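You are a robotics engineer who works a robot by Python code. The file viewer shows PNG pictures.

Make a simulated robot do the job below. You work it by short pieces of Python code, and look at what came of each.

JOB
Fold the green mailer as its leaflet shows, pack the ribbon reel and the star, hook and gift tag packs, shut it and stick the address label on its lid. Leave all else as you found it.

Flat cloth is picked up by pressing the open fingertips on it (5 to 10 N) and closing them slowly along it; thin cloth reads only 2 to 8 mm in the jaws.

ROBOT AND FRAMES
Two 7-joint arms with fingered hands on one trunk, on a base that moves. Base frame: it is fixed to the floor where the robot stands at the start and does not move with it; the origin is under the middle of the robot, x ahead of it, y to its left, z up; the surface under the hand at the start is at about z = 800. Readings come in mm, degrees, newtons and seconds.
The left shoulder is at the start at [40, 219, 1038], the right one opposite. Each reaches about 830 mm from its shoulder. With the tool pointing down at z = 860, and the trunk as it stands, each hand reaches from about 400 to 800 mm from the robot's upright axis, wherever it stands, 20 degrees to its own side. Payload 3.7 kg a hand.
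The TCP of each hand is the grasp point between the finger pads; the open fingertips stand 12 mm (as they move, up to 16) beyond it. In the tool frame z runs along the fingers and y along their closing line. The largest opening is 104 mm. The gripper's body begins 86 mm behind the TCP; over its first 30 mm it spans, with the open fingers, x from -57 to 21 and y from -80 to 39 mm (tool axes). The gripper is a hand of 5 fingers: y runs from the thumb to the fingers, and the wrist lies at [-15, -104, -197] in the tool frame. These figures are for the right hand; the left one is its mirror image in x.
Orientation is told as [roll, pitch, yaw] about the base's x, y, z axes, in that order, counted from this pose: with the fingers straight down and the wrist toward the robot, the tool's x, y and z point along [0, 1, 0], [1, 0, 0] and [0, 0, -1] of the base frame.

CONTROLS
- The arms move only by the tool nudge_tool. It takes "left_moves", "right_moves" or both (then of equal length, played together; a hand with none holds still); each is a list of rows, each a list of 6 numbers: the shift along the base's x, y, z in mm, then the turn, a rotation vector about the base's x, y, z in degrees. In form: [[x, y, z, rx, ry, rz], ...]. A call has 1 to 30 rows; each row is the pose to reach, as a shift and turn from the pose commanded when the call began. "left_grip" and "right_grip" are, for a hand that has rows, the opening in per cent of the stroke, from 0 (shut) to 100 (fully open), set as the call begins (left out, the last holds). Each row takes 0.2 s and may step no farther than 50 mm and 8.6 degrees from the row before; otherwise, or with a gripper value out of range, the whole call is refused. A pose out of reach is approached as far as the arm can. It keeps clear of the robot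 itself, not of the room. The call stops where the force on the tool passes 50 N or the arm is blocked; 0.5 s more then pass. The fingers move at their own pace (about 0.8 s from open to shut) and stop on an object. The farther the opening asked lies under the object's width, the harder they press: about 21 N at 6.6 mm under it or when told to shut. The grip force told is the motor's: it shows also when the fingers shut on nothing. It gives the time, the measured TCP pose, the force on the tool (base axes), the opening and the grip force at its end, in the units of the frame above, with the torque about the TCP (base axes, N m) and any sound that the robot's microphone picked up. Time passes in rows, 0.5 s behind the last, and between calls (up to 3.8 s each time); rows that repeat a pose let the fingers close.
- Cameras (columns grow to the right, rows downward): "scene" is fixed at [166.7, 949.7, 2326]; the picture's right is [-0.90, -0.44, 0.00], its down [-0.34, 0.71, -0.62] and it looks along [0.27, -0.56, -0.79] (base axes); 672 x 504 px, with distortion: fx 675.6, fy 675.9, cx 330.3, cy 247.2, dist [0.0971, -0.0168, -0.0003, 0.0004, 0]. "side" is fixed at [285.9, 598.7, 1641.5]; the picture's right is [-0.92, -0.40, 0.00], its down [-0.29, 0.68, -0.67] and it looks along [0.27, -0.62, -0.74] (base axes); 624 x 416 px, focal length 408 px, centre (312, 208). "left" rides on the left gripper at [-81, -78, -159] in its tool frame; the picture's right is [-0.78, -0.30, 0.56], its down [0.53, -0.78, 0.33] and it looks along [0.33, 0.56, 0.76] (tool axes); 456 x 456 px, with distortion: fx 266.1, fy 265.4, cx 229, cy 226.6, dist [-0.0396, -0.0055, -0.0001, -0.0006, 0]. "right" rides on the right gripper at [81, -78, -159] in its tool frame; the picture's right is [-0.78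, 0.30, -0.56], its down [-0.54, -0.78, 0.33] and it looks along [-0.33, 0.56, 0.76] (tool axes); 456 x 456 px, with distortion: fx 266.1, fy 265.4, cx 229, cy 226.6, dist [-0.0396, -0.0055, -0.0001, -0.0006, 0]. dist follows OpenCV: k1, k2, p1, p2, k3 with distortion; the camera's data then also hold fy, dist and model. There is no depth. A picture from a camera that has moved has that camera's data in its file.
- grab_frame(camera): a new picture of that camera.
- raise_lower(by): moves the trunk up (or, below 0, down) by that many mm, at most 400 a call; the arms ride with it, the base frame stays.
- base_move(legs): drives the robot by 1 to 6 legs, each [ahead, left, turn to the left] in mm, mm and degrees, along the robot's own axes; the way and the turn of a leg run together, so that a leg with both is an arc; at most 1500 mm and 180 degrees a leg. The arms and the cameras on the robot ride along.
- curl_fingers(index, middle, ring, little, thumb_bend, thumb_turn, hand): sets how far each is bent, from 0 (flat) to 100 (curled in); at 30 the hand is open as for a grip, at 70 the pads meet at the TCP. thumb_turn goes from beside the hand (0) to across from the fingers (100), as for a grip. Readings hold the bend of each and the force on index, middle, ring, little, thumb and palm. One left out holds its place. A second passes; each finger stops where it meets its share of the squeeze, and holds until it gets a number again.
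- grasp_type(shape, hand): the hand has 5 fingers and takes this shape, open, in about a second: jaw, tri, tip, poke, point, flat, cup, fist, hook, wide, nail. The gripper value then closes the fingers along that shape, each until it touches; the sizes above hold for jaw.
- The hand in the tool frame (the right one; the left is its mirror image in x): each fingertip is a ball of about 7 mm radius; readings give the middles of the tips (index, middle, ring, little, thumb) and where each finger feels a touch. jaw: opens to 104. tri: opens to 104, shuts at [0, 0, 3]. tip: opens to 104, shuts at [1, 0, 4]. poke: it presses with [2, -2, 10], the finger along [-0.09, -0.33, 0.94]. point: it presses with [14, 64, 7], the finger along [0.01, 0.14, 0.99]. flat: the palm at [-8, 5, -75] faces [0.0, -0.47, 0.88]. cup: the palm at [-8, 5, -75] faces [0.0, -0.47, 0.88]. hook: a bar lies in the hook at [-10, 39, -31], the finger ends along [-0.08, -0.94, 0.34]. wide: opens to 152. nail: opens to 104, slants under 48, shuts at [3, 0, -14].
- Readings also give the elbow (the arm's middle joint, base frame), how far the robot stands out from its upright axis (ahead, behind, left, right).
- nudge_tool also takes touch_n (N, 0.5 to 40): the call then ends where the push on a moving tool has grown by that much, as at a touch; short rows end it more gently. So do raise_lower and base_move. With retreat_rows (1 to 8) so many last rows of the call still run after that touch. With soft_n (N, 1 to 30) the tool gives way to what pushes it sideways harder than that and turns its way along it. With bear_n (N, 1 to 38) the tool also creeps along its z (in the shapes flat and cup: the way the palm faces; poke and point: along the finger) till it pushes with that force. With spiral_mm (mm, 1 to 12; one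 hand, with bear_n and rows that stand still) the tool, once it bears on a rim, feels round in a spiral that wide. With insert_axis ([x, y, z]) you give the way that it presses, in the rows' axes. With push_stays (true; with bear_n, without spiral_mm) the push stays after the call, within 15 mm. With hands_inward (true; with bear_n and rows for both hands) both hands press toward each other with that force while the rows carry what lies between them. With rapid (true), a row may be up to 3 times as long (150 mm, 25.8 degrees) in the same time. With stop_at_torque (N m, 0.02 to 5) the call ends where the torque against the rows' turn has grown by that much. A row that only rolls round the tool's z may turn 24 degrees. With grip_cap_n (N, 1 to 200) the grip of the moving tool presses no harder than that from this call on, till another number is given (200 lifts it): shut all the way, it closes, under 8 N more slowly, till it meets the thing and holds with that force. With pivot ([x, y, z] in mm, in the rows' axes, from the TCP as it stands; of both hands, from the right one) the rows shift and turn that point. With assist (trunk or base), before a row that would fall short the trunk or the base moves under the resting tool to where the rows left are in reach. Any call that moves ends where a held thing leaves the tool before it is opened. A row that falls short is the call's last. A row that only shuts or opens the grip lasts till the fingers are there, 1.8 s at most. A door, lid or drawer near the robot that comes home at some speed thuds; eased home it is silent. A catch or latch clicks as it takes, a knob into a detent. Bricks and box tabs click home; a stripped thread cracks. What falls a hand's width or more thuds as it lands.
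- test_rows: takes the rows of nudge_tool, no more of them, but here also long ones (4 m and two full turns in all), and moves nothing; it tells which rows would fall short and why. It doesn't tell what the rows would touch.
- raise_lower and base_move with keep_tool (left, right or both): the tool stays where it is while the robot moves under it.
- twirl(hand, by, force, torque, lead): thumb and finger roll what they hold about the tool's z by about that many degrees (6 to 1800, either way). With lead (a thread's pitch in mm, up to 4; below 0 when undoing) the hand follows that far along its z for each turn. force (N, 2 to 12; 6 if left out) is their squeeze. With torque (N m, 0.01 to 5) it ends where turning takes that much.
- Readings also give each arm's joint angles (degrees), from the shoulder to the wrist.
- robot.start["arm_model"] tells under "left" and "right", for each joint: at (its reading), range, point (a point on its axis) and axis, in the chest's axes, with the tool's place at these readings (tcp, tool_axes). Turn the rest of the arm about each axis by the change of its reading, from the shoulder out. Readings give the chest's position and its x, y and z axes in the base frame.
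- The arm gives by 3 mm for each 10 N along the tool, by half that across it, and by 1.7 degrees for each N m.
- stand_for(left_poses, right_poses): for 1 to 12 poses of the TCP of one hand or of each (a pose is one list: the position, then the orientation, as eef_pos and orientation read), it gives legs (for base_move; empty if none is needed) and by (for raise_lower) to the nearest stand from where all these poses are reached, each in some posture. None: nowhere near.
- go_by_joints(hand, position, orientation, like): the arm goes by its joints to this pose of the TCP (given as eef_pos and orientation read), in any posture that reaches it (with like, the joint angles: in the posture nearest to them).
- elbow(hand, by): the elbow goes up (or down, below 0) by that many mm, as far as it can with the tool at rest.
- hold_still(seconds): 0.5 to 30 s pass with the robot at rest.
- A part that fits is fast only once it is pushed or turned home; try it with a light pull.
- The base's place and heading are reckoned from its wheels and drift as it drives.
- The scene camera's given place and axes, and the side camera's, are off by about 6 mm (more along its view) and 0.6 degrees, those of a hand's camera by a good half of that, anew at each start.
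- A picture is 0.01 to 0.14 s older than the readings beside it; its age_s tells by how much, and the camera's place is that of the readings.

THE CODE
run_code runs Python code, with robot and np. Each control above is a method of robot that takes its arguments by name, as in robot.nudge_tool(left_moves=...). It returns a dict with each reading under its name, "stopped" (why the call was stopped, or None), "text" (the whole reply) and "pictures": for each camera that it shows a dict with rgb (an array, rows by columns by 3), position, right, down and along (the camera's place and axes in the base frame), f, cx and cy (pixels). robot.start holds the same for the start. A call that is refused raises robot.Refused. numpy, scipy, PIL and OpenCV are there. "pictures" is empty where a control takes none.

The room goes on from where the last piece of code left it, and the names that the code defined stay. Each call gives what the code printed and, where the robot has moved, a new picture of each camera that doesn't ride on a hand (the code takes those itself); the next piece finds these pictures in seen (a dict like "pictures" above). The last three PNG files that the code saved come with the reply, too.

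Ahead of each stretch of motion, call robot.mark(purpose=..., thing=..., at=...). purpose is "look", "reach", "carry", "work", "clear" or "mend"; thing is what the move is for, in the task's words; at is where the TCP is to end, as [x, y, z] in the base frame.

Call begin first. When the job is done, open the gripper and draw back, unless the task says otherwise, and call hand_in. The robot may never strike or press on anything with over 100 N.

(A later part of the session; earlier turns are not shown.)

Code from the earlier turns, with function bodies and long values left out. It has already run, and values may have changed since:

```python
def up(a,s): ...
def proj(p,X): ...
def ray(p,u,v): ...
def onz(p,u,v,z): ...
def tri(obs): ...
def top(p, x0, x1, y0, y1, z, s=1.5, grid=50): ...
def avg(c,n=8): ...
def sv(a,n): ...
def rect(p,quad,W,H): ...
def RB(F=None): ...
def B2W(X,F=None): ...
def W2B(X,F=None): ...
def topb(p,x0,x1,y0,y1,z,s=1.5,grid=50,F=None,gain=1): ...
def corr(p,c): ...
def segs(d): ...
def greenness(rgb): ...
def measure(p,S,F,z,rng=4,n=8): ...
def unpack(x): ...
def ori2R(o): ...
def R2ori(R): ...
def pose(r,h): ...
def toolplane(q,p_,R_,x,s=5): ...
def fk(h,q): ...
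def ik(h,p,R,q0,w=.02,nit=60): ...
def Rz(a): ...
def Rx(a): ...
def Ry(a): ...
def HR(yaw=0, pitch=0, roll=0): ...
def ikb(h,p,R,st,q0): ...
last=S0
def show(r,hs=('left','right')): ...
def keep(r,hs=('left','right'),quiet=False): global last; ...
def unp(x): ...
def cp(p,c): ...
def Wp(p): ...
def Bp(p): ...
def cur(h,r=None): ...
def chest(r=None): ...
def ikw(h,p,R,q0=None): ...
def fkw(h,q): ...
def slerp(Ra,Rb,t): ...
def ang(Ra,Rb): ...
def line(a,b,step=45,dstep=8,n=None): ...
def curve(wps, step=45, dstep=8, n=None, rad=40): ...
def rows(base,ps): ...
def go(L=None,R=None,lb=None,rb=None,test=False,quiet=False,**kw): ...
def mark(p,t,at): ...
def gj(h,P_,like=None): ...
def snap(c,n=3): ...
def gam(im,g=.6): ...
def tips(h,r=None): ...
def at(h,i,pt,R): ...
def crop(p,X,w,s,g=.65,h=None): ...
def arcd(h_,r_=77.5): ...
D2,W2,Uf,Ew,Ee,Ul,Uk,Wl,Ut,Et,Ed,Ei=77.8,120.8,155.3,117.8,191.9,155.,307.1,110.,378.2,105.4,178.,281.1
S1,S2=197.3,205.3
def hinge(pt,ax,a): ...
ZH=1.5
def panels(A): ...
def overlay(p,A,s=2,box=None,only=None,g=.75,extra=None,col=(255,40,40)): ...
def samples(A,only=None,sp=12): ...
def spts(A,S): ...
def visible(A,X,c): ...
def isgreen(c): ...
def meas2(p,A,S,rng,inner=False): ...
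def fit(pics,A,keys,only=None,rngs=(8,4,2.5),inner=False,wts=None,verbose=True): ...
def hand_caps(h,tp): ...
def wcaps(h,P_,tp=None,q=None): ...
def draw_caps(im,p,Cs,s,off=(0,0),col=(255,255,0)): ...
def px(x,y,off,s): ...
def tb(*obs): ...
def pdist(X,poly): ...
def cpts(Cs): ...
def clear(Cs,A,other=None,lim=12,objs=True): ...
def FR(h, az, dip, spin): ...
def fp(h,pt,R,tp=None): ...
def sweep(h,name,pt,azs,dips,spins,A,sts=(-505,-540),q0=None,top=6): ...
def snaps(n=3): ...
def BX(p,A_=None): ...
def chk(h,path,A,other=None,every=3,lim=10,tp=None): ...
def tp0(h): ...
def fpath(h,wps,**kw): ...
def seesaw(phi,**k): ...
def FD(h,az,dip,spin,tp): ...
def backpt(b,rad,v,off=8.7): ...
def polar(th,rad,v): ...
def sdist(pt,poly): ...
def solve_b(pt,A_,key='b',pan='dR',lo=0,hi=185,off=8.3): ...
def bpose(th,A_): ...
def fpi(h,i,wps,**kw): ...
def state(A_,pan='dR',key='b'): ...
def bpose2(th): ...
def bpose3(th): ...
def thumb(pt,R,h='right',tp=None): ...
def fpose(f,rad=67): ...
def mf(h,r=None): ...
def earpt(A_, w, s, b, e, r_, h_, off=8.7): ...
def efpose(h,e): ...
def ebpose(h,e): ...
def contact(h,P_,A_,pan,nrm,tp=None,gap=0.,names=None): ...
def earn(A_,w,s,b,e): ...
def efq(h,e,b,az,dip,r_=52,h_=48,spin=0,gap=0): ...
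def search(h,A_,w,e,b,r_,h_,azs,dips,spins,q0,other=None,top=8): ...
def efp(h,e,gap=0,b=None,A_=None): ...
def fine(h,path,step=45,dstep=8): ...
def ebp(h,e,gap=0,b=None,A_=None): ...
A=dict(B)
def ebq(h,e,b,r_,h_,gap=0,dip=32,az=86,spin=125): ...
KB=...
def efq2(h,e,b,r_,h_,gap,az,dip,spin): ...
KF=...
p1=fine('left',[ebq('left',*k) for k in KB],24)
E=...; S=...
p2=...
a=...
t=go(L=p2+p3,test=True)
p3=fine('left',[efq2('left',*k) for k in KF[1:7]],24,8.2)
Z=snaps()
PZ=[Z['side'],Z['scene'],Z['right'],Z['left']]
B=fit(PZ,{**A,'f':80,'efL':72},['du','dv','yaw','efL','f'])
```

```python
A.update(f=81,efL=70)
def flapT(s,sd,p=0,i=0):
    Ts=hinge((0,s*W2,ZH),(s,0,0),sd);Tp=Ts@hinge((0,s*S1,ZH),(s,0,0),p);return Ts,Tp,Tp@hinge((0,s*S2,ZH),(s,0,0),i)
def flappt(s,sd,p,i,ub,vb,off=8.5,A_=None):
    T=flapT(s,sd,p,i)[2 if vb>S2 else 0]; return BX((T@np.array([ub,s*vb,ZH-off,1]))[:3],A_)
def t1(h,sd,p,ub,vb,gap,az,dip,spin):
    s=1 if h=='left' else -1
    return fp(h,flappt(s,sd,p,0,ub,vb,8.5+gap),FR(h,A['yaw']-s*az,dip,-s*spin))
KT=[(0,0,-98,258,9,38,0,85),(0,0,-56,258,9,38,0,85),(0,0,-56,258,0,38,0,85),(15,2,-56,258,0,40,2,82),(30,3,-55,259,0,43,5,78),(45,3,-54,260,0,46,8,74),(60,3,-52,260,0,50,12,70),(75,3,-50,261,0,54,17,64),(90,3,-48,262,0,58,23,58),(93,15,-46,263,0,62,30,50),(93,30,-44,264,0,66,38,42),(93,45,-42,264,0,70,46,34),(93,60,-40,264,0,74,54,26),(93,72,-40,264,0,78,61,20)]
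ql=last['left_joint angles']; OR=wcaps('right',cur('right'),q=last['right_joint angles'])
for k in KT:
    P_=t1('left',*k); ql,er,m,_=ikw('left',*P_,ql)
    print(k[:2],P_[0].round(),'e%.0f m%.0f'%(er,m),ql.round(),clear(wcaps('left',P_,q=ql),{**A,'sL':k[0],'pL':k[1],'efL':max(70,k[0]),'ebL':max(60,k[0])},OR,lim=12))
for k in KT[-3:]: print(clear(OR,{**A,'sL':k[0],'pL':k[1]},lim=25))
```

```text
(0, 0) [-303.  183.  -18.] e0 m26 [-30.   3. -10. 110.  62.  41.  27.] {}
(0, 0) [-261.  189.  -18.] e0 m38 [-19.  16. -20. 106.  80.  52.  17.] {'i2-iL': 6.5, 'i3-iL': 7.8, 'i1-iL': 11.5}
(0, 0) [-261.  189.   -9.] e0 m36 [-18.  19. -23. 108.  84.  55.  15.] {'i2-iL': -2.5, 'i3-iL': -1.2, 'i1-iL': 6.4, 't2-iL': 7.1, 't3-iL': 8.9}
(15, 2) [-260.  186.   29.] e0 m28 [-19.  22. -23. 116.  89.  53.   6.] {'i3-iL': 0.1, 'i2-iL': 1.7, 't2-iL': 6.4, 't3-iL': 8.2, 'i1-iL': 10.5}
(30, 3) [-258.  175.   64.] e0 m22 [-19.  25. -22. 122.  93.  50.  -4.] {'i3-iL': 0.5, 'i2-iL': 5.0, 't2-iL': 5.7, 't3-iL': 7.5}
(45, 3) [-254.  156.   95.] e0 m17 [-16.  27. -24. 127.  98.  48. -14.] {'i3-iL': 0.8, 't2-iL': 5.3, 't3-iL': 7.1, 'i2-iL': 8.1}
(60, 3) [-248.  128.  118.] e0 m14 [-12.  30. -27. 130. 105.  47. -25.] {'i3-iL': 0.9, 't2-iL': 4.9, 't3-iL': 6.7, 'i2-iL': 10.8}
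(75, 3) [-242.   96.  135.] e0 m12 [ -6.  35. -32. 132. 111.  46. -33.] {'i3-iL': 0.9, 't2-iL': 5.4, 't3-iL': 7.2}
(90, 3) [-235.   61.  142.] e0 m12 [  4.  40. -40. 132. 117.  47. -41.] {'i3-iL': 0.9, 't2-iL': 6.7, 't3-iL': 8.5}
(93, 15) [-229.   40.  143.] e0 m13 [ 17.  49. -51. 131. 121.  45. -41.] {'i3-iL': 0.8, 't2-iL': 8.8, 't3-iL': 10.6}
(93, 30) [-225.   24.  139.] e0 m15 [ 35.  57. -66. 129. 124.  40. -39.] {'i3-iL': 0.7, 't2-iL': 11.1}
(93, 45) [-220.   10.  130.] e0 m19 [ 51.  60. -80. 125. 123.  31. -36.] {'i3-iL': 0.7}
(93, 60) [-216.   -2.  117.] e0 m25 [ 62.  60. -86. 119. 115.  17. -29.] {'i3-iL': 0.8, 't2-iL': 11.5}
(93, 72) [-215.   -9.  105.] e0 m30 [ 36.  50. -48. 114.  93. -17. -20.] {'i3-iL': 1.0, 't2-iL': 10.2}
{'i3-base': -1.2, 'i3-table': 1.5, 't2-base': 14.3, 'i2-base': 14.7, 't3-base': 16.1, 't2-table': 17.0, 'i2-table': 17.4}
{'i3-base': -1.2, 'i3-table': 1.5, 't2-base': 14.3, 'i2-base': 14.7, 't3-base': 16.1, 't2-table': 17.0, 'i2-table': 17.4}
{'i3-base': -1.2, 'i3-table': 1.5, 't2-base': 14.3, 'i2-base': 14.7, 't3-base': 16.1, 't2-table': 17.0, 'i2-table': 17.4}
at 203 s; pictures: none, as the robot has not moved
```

```python
p1=fine('left',[efq2('left',*k) for k in KF[7:]],24,8.2)
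back=[efq2('left',e,79,56,30,0,az,55,20) for e,az in ((110,82),(88,73),(68,64))]
S=t1('left',*KT[0]); S1_=t1('left',*KT[1])
a=p1[-1]
for b_ in back: p1+=line(a,b_,30,8.2);a=b_
p2=curve([a,(a[0]+[-15,40,18],slerp(a[1],S[1],.12)),(np.array([-305,180,48.]),slerp(a[1],S[1],.7)),(S[0]+[-6,0,0],S[1]),S1_],step=36,dstep=8.2,rad=22)
chk('left',p2,{**A,'efL':68},other=[cur('right')],every=1,lim=10)
t=go(L=p1+p2,test=True);print(len(p1),len(p2),t[:200])
print([(k[:2],min(pdist(cpts(OR)[0],panels({**A,'sL':k[0],'pL':k[1]})['iL'])-cpts(OR)[1]).round()) for k in KT[-3:]])
if 'fall short' not in t:
    mark('work','front left ear of the mailer',efq2('left',*KF[-1])[0])
    go(L=p1)
    p2=curve([cur('left'),(a[0]+[-15,40,18],slerp(a[1],S[1],.12)),(np.array([-305,180,48.]),slerp(a[1],S[1],.7)),(S[0]+[-6,0,0],S[1]),S1_],step=36,dstep=8.2,rad=22)
    mark('reach','left side wall of the mailer',S1_[0])
    go(L=p2)
    Z=snaps(); PZ=[Z['side'],Z['scene'],Z['right'],Z['left']]
    B=fit(PZ,{**A,'f':78,'efL':70},['du','dv','yaw','efL','f','sL'])
    sv(np.hstack([overlay(Z['right'],B,2),overlay(Z['left'],B,2)]),'a.png')
```

```text
l 0 [-234.  110.   54.] e0 m29 [-6, 48, -14, 115, -28, 12, 93] {}
l 1 [-243.  126.   58.] e0 m28 [-13, 45, -9, 116, -14, 13, 80] {}
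l 2 [-253.  136.   57.] e0 m27 [-19, 39, -4, 117, -6, 14, 73] {}
l 3 [-263.  144.   56.] e0 m26 [-23, 33, -1, 118, 0, 15, 67] {}
l 4 [-272.  152.   54.] e0 m25 [-26, 26, 1, 119, 6, 16, 63] {}
l 5 [-282.  160.   52.] e0 m24 [-29, 21, 2, 120, 11, 17, 59] {}
l 6 [-291.  168.   50.] e0 m24 [-31, 16, 2, 120, 19, 18, 53] {}
l 7 [-299.  175.   45.] e0 m24 [-33, 12, 1, 120, 30, 21, 44] {}
l 8 [-305.  180.   36.] e0 m25 [-34, 12, -3, 119, 47, 27, 32] {}
l 9 [-307.  182.   19.] e0 m27 [-32, 19, -13, 117, 65, 40, 20] {}
l 10 [-307.  182.    0.] e0 m30 [-27, 24, -23, 114, 76, 55, 17] {}
l 11 [-295.  185.  -17.] e0 m34 [-23, 22, -26, 110, 81, 60, 18] {}
l 12 [-261.  189.  -18.] e0 m38 [-18, 20, -25, 106, 84, 57, 16] {'i2-iL': 6.5, 'i3-iL': 7.8}
11 13 every row is in reach
left fingertips at the last pose, as now bent (base frame): [[406.0, 290.0, 784.0], [362.0, 310.0, 767.0], [356.0, 311.0, 749.0], [352.0, 314.0, 735.0], [366.0, 308.0, 782.0]]
[((93, 45), np.float64(53.0)), ((93, 60), np.float64(33.0)), ((93, 72), np.float64(22.0))]
t 206.2 stopped: None
 l: p [-224.4   82.5   42. ] ypr [-25.6  51.4 -23.9] F [-0.7  0.7 -0.1] T [0.03 0.03 0.01] poke w 0.0 ff [0.0, 0.0, 0.1, 0.0, 0.1, 0.0] q [0, 44, -17, 113, -62, 17, 120]
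 r: p [-161.6  -56.5   11.2] ypr [91.8 21.9 -0.1] F [-1.8 -2.9 14.1] T [0.07 0.08 0.02] poke w 0.3 ff [14.7, 0.1, 0.0, 0.0, 0.0, 0.1] q [94, 21, -126, 67, 3, 44, 78]
  | left joints allow a turn about the tool's z of: [260.0, -170.0]
t 211.9 stopped: None
 l: p [-260.9  188.3  -19.2] ypr [ 78.8   4.7 -97. ] F [-0.3  0.2  0.3] T [ 0.   -0.04  0.  ] poke w 0.0 ff [0.0, 0.1, 0.0, 0.0, 0.1, 0.0] q [-20, 13, -18, 106, 77, 49, 18]
 r: p [-164.6  -53.2   12.9] ypr [91.9 21.8  0.2] F [-4.7 -0.6 15.2] T [-0.02  0.12 -0.05] poke w 0.3 ff [14.6, 0.1, 0.0, 0.1, 0.1, 0.0] q [94, 21, -126, 68, 3, 44, 78]
  | left joints allow a turn about the tool's z of: [360.0, -70.0]
fit {'du': (-168.2, 0.2), 'dv': (-60.5, 0.2), 'yaw': (7.6, 0.1), 'efL': (59.3, 0.7), 'f': (79.2, 0.3), 'sL': (0.2, 0.1)} n [157, 142, 26, 69] med 0.25
at 212 s; pictures: scene, side, a.png
```

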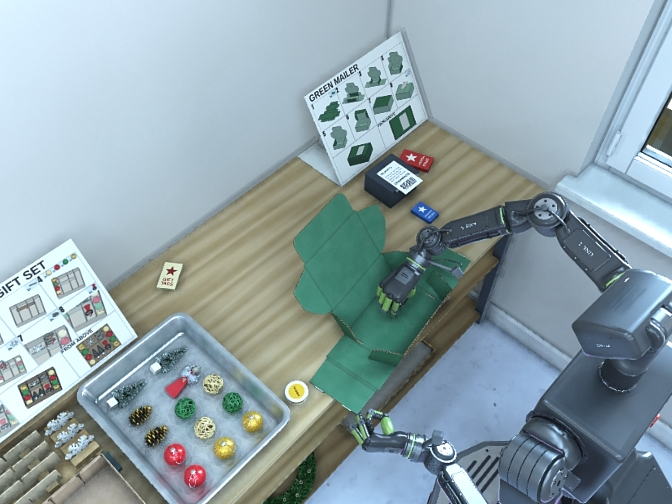

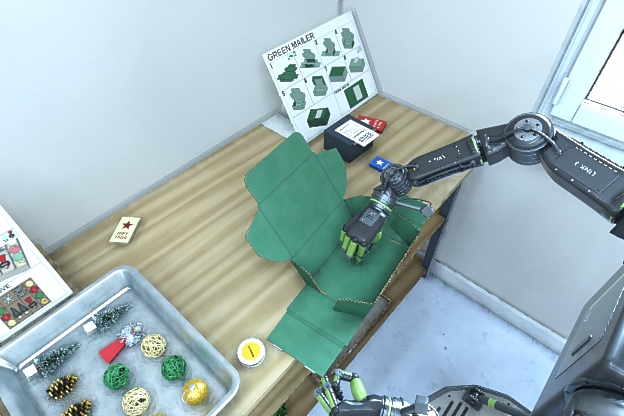

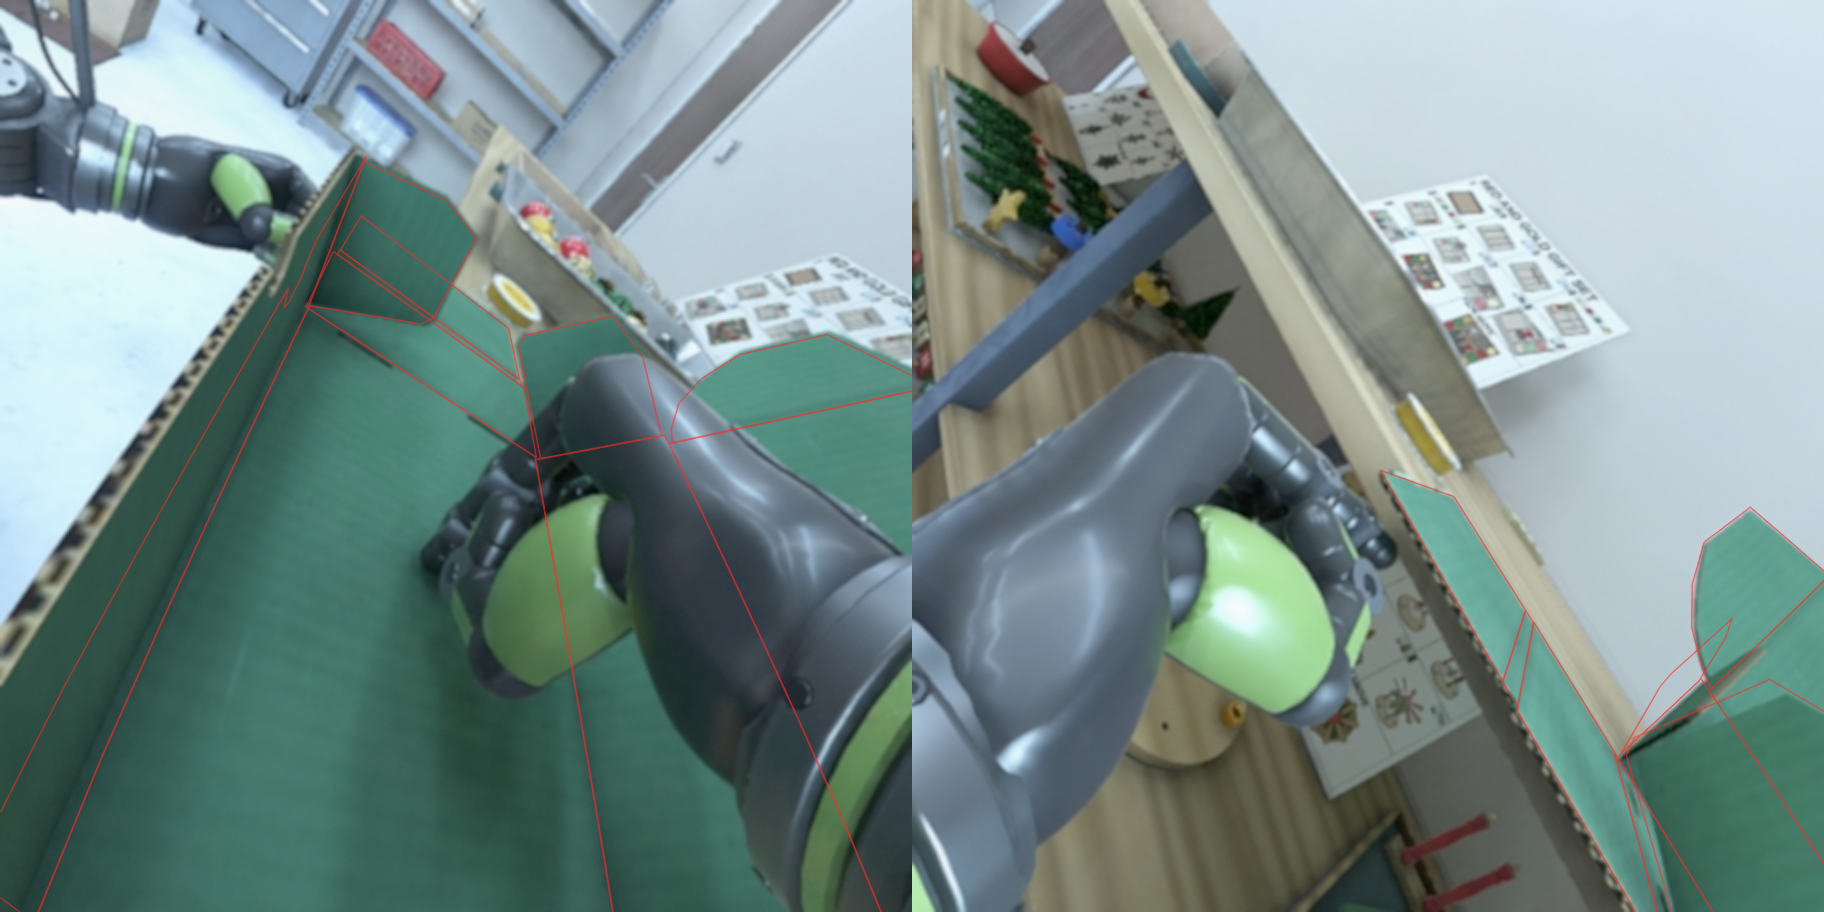

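```python
A.update(f=79,efL=60)
p1=fine('left',[t1('left',*k) for k in KT[2:9]],24,8.2)
mark('work','left side wall of the mailer',p1[-1][0])
go(L=p1)
Z=snaps(); PZ=[Z['side'],Z['scene'],Z['right'],Z['left']]
B=fit(PZ,{**A,'sL':88,'pL':4,'efL':88,'ebL':88},['du','dv','yaw','efL','ebL','f','b','sL','pL'])
sv(np.hstack([overlay(Z['right'],B,2),overlay(Z['left'],B,2)]),'a.png'); sv(overlay(Z['side'],B,3,(220,100,480,400)),'b.png')
```

```text
t 215.0 stopped: None
 l: p [-233.4   60.4  141.8] ypr [ 47.5  36.2 -80.6] F [-0.1 -0.1 -0.1] T [-0.01 -0.   -0.03] poke w 0.0 ff [0.8, 0.0, 0.1, 0.0, 0.0, 0.0] q [-6, 27, -26, 132, 120, 32, -53]
 r: p [-164.6  -53.9   12.7] ypr [91.9 21.8  0.2] F [-3.4  0.2 14.8] T [-0.02  0.08  0.02] poke w 0.3 ff [14.3, 0.0, 0.0, 0.0, 0.0, 0.0] q [94, 21, -126, 68, 3, 44, 78]
  | left joints allow a turn about the tool's z of: [280.0, -60.0]
fit {'du': (-170.3, 0.4), 'dv': (-59.3, 0.2), 'yaw': (7.1, 0.1), 'efL': (82.9, 0.8), 'ebL': (65.6, 3.0), 'f': (73.2, 0.4), 'b': (52.2, 0.1), 'sL': (86.1, 2.6), 'pL': (9.2, 5.3)} n [123, 117, 15, 75] med 0.27
at 215 s; pictures: scene, side, a.png, b.png
```

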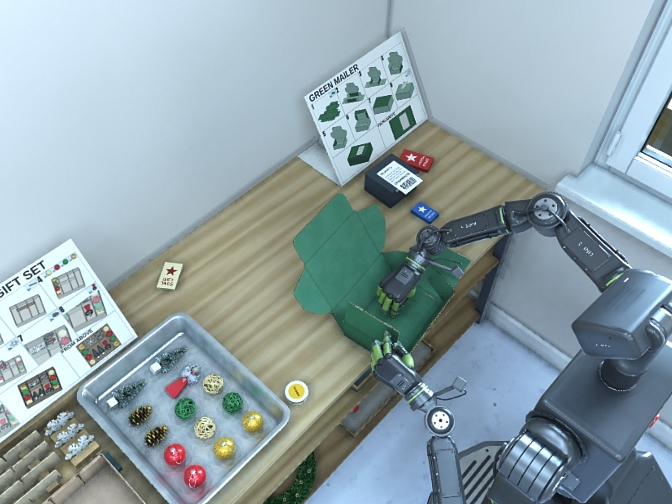

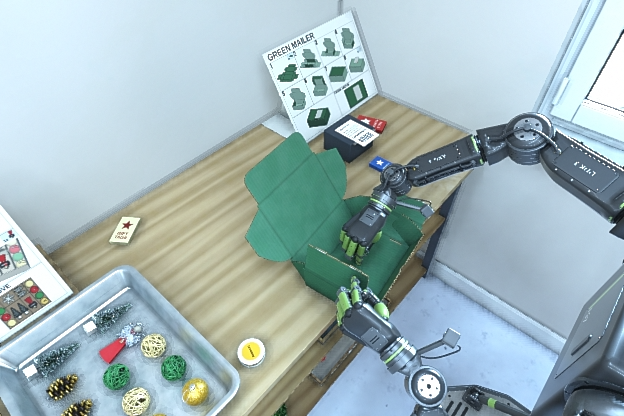

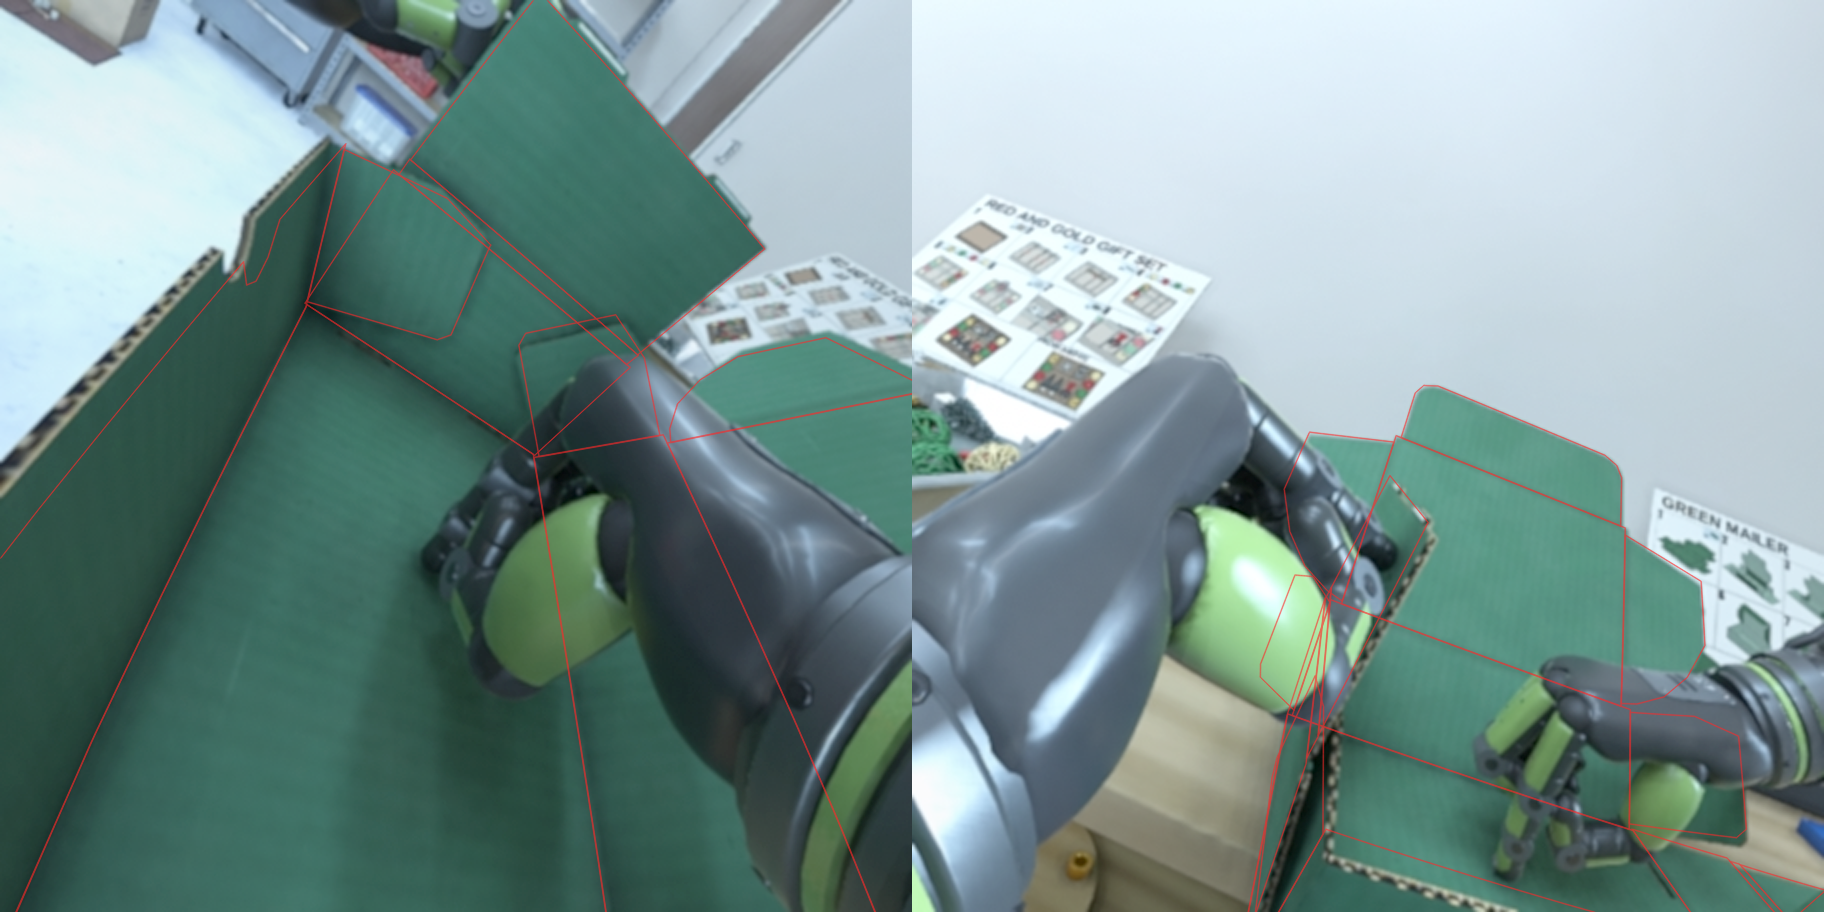

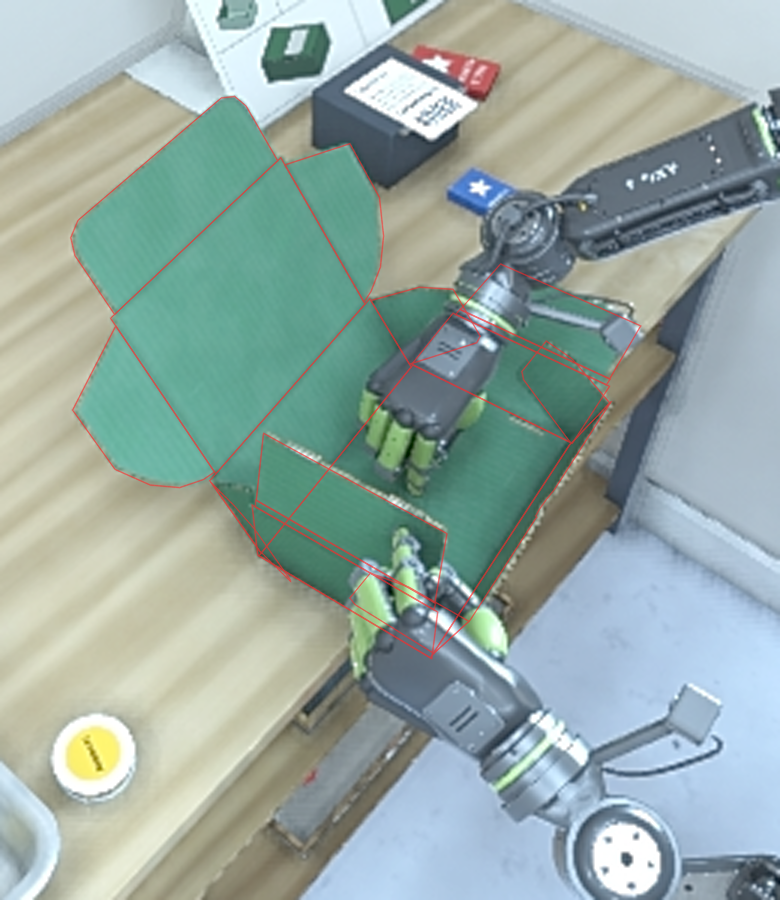

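```python
p1=fine('left',[t1('left',*k) for k in KT[9:12]],20,8.2)
mark('work','left inner wall of the mailer',p1[-1][0])
go(L=p1)
Z=snaps(); PZ=[Z['side'],Z['scene'],Z['right'],Z['left']]
for s0,p0 in ((93,45),(103,22),(112,5)):
    B=fit(PZ,{**A,'f':72,'sL':s0,'pL':p0,'efL':95,'ebL':95},['du','dv','yaw','f','b','sL','pL','iL'],only=['base','f','b','l','t','dL','sL','pL','iL','iR','sR','dR'])
sv(np.hstack([gam(up(Z['right']['rgb'],2),.6),gam(up(Z['left']['rgb'],2),.6)]),'a.png'); sv(np.hstack([crop(Z['side'],[-170,30,70],150,6),crop(Z['scene'],[-170,30,70],150,6)]),'b.png')
```

```text
t 216.7 stopped: None
 l: p [-220.6   11.1  132.1] ypr [ -4.9  51.1 -44. ] F [-1.7  0.5  1.5] T [-0.07  0.01 -0.03] poke w 0.0 ff [2.3, 0.0, 0.0, 0.0, 0.0, 0.0] q [25, 53, -47, 125, 146, 17, -68]
 r: p [-164.5  -54.3   12.1] ypr [91.7 21.7  0.1] F [-4.2  0.6 13.6] T [-0.06  0.06 -0.02] poke w 0.3 ff [13.2, 0.0, 0.0, 0.0, 0.1, 0.0] q [94, 21, -126, 68, 3, 44, 78]
  | left joints allow a turn about the tool's z of: [320.0, -30.0]
fit {'du': (-168.4, 0.4), 'dv': (-59.1, 0.2), 'yaw': (7.4, 0.1), 'f': (69.7, 0.3), 'b': (52.8, 0.2), 'sL': (89.2, 0.7), 'pL': (47.3, 5.9), 'iL': (0.8, 7.0)} n [97, 108, 13, 69] med 0.26
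fit {'du': (-168.3, 0.4), 'dv': (-59.0, 0.2), 'yaw': (7.3, 0.1), 'f': (71.9, 0.4), 'b': (52.8, 0.2), 'sL': (98.8, 1.1), 'pL': (27.1, 6.9), 'iL': (2.6, 7.3)} n [97, 108, 6, 64] med 0.23
fit {'du': (-168.4, 0.4), 'dv': (-58.9, 0.2), 'yaw': (7.2, 0.1), 'f': (71.9, 0.4), 'b': (52.8, 0.2), 'sL': (107.1, 1.0), 'pL': (11.3, 6.4), 'iL': (1.3, 7.1)} n [97, 106, 7, 64] med 0.23
at 217 s; pictures: scene, side, a.png, b.png
```

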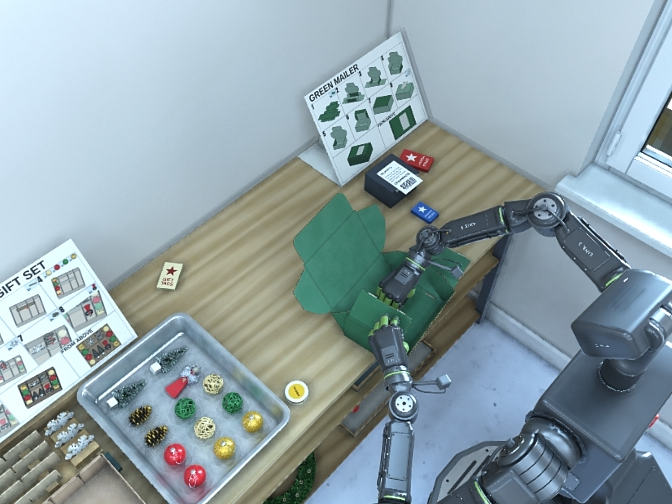

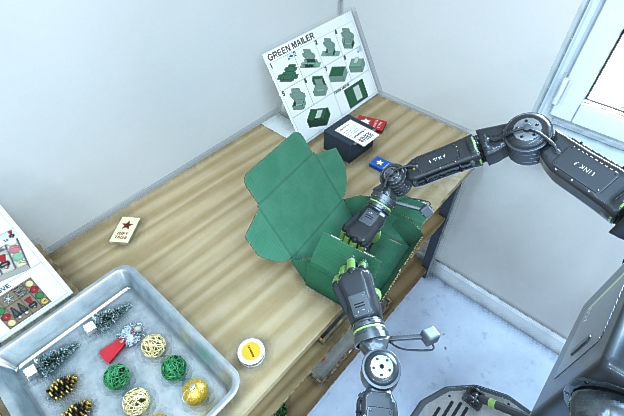

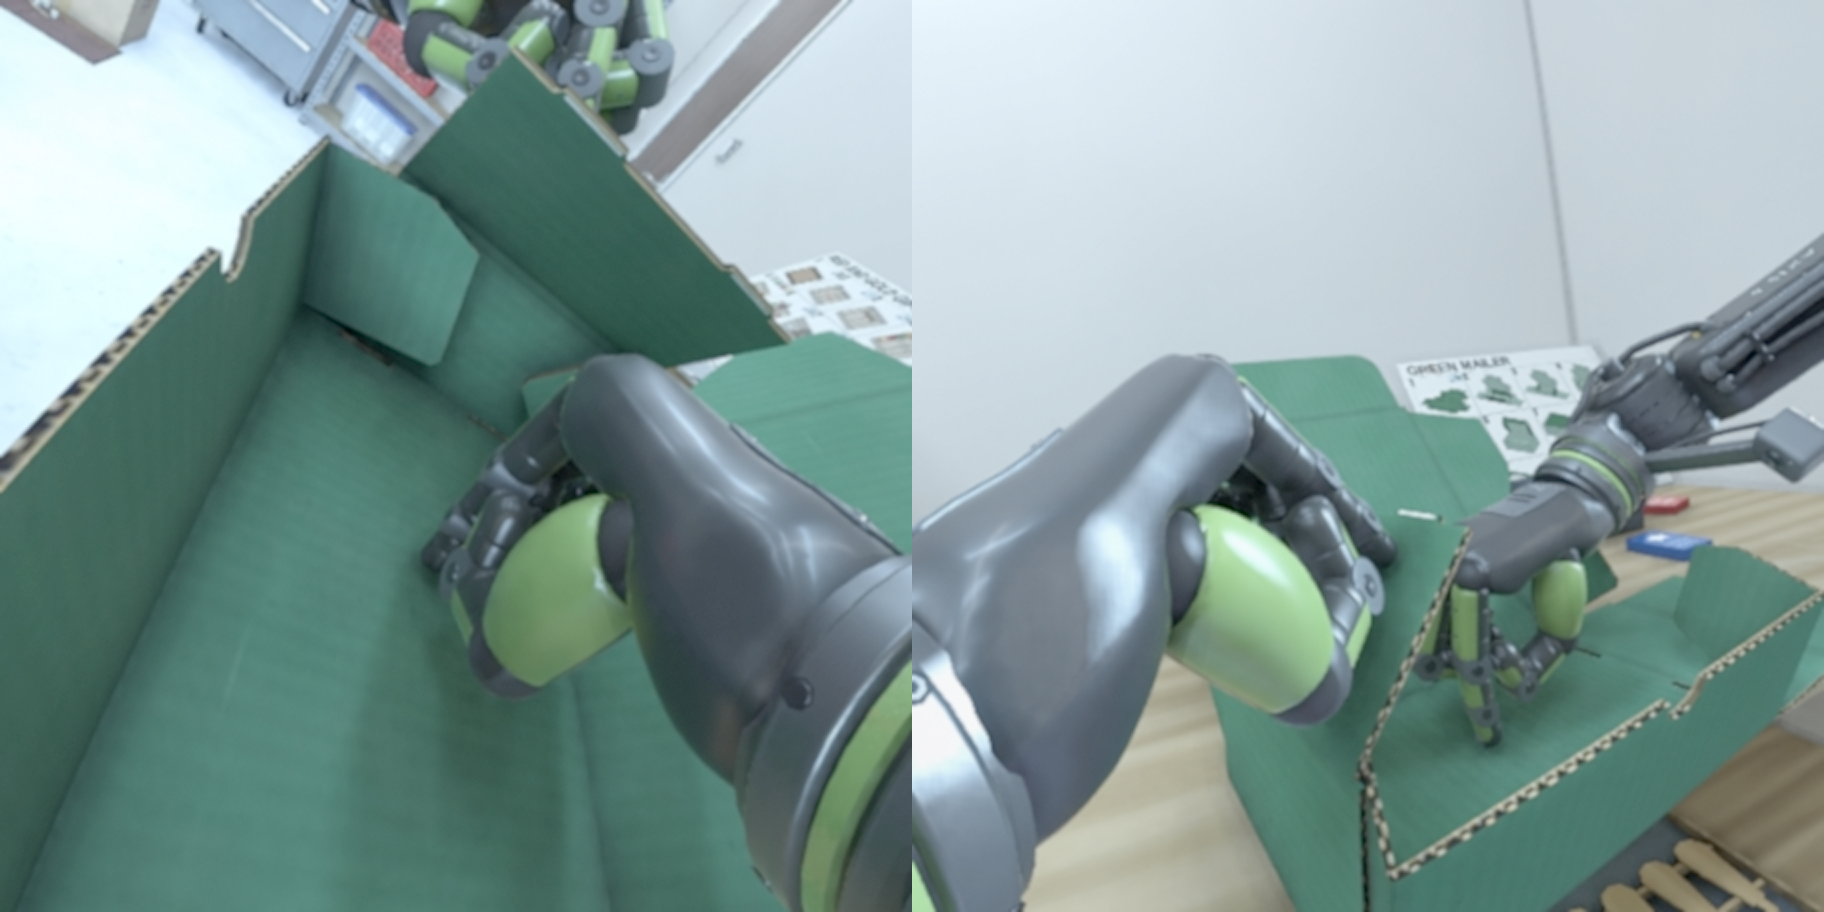

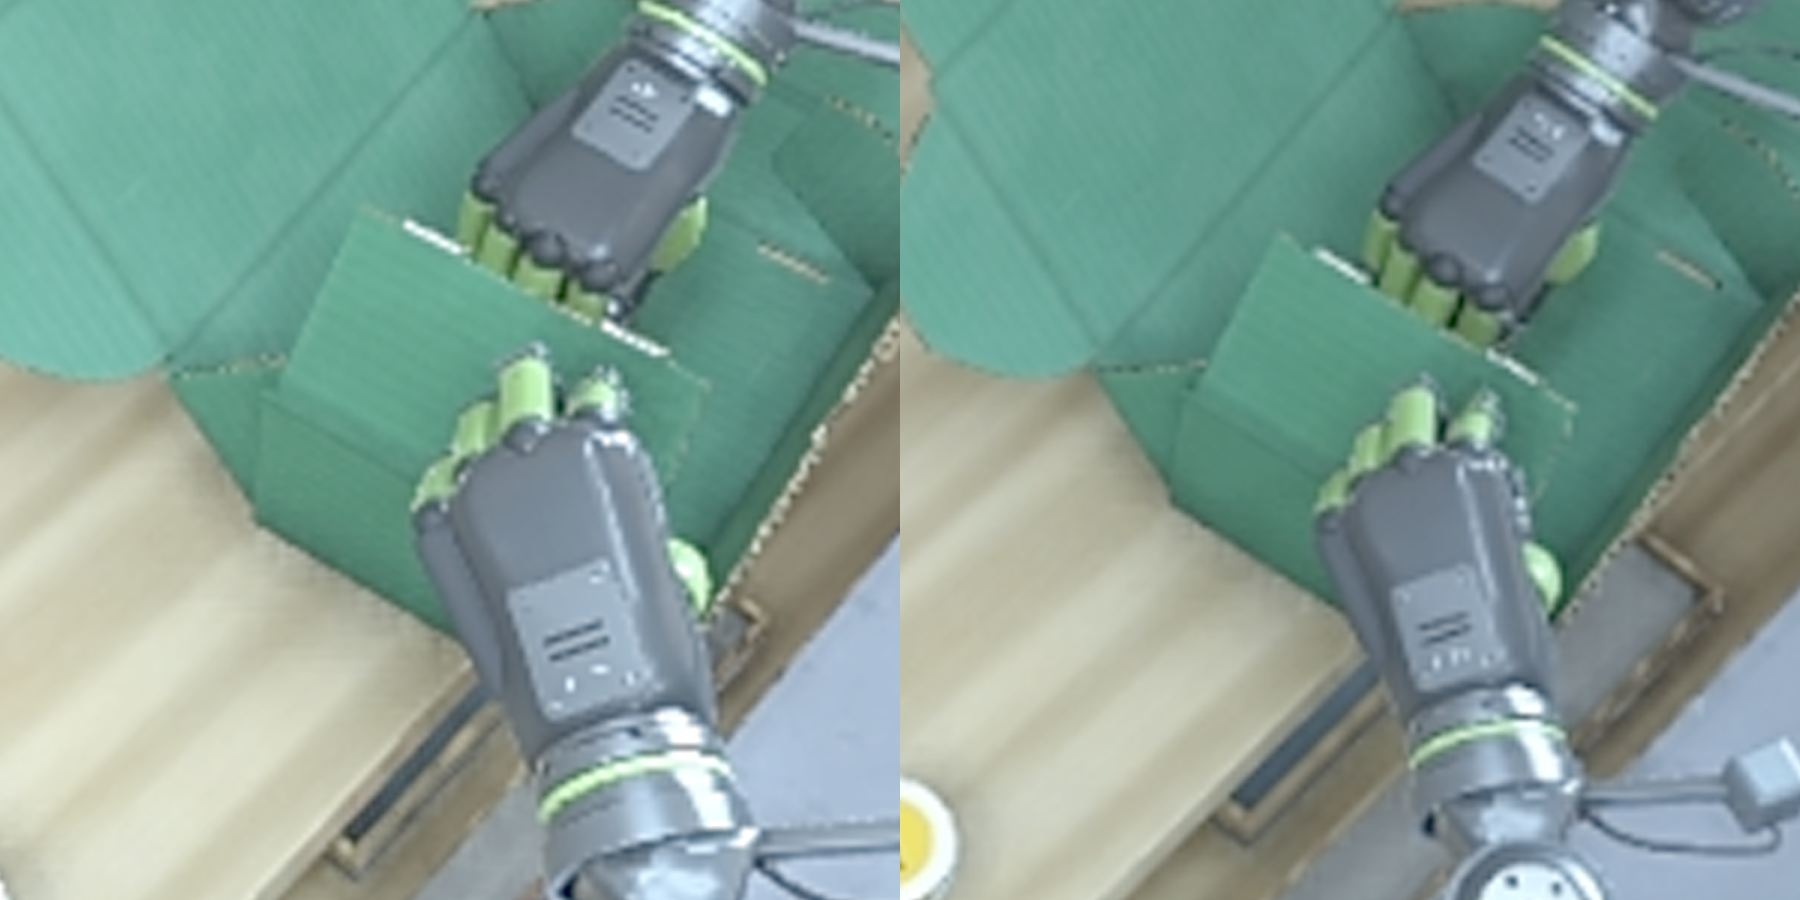

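```python
B=fit(PZ,{**A,'f':72,'sL':97,'pL':16,'iL':17,'efL':100,'ebL':100},['du','dv','yaw','f','b','sL','pL','iL','efL','ebL'],rngs=(5,3,2))
a=overlay(Z['left'],B,5,(190,250,310,456),only=['sL','pL','iL','efL','f']); b=gam(up(Z['left']['rgb'][250:456,190:310],5),.7)
sv(np.hstack([a,b]),'a.png'); sv(overlay(Z['right'],B,3,(120,0,456,260)),'b.png')
```

```text
fit {'du': (-169.0, 0.4), 'dv': (-59.2, 0.2), 'yaw': (7.3, 0.1), 'f': (69.7, 0.3), 'b': (52.6, 0.1), 'sL': (95.4, 1.1), 'pL': (20.5, 6.4), 'iL': (15.7, 6.4), 'efL': (111.3, 1.8), 'ebL': (97.0, 9.4)} n [115, 119, 20, 83] med 0.27
at 217 s; pictures: a.png, b.png
```

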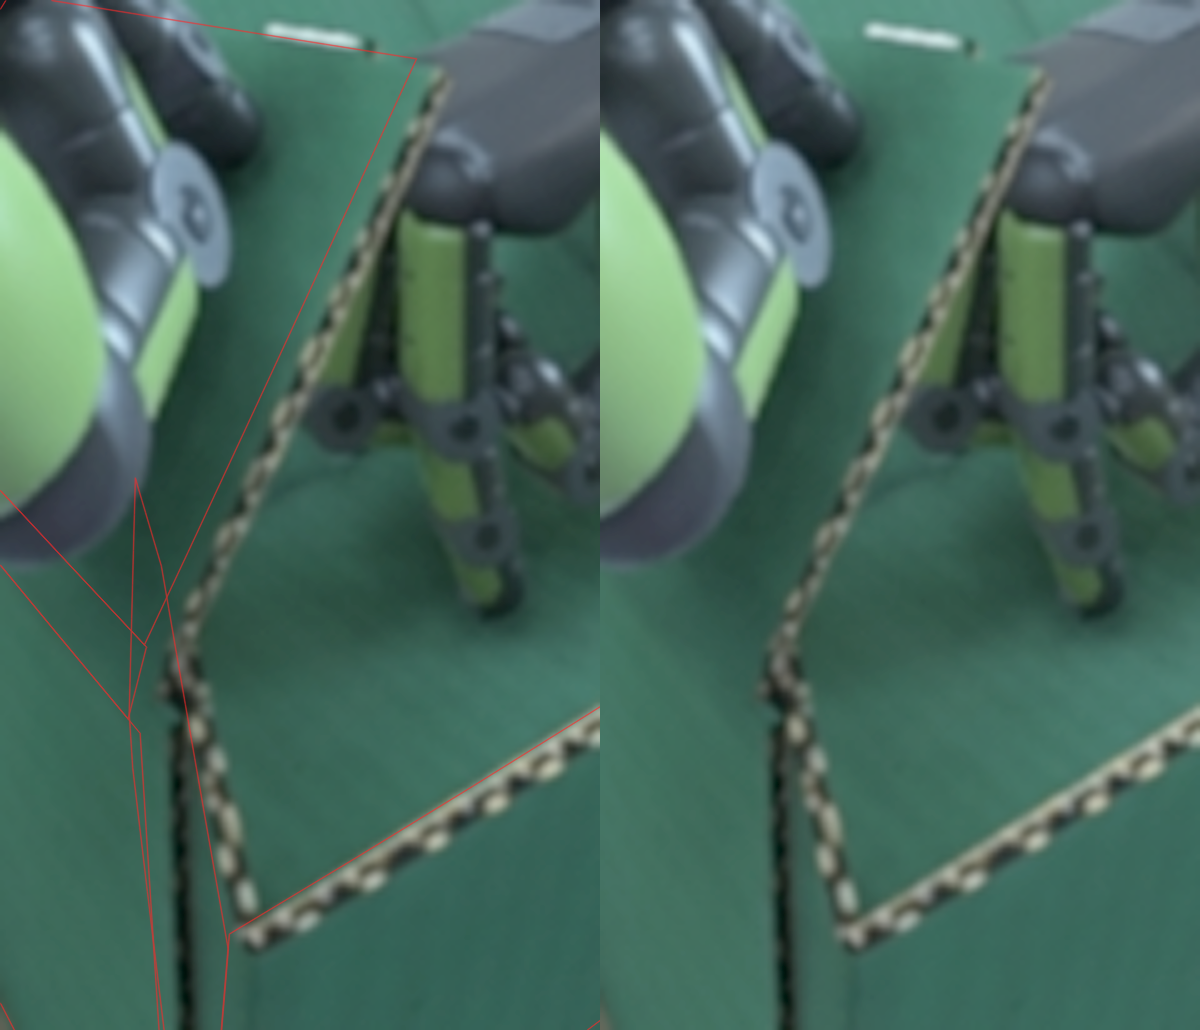

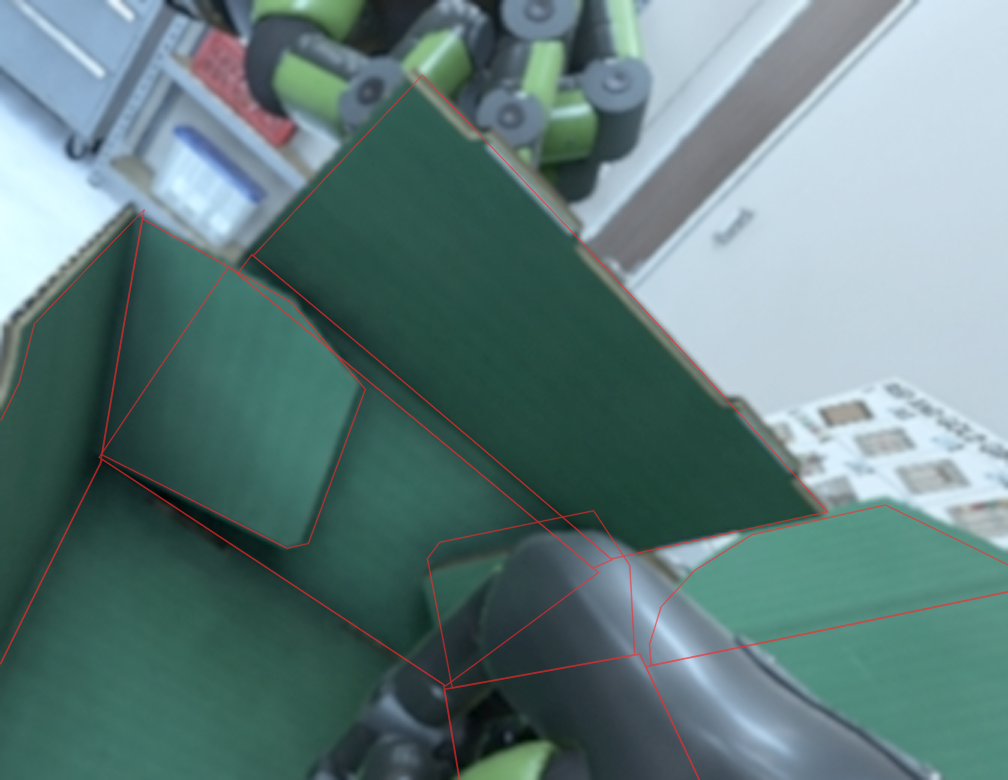

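```python
A.update(du=-169,dv=-60,yaw=7.3,f=70,b=52.6)
def t1(h,sd,ph,ub,vb,gap,az,dip,spin):
    s=1 if h=='left' else -1
    return fp(h,flappt(s,sd,ph/2,ph/2,ub,vb,8.5+gap),FR(h,A['yaw']-s*az,dip,-s*spin))
print(tips('left')[0].round(1), flappt(1,99,16,16,-42,264).round(1))
K2=[(100,45,-41,264,0,73,52,28),(100,58,-40,264,0,77,58,21)]
p1=fine('left',[t1('left',*k) for k in K2],20,8.2)
for k in K2: print(clear(wcaps('left',t1('left',*k)),{**A,'sL':k[0],'pL':k[1]/2,'iL':k[1]/2,'efL':120,'ebL':120},wcaps('right',cur('right')),lim=15))
mark('work','left inner wall of the mailer',p1[-1][0])
go(L=p1)
Z=snaps(); PZ=[Z['side'],Z['scene'],Z['right'],Z['left']]
B=fit(PZ,{**A,'sL':100,'pL':28,'iL':28,'efL':118,'ebL':120},['du','dv','yaw','f','b','sL','pL','iL','efL'],rngs=(6,3,2))
sv(np.hstack([overlay(Z['right'],B,2,g=.6),overlay(Z['left'],B,2,g=.6)]),'a.png'); sv(gam(up(Z['left']['rgb'][230:456,190:340],5),.7),'b.png')
```

```text
[-219.7    7.5  132.3] [-220.     7.4  134.2]
{'i3-iL': 1.2, 't2-iL': 13.4}
{'i3-iL': 1.3, 't2-iL': 11.8, 't3-iL': 13.6}
t 217.9 stopped: None
 l: p [-213.9  -10.4  113.8] ypr [-39.1  48.5 -21.8] F [-1.4  1.   2.4] T [-0.    0.01 -0.04] poke w 0.0 ff [2.3, 0.1, 0.0, 0.0, 0.0, 0.0] q [51, 56, -69, 115, 149, -1, -69]
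 r: p [-164.4  -54.1   12.2] ypr [91.7 21.7  0.1] F [-4.7  0.5 12.8] T [-0.04  0.11 -0.01] poke w 0.3 ff [13.3, 0.0, 0.0, 0.1, 0.1, 0.1] q [94, 21, -126, 68, 3, 44, 78]
  | left joints allow a turn about the tool's z of: [180.0, -40.0]
fit {'du': (-168.1, 0.4), 'dv': (-59.0, 0.2), 'yaw': (7.2, 0.1), 'f': (69.4, 0.4), 'b': (53.5, 0.1), 'sL': (88.4, 0.9), 'pL': (29.8, 6.2), 'iL': (28.2, 6.6), 'efL': (122.8, 9.0)} n [111, 102, 6, 75] med 0.25
at 218 s; pictures: scene, side, a.png, b.png
```

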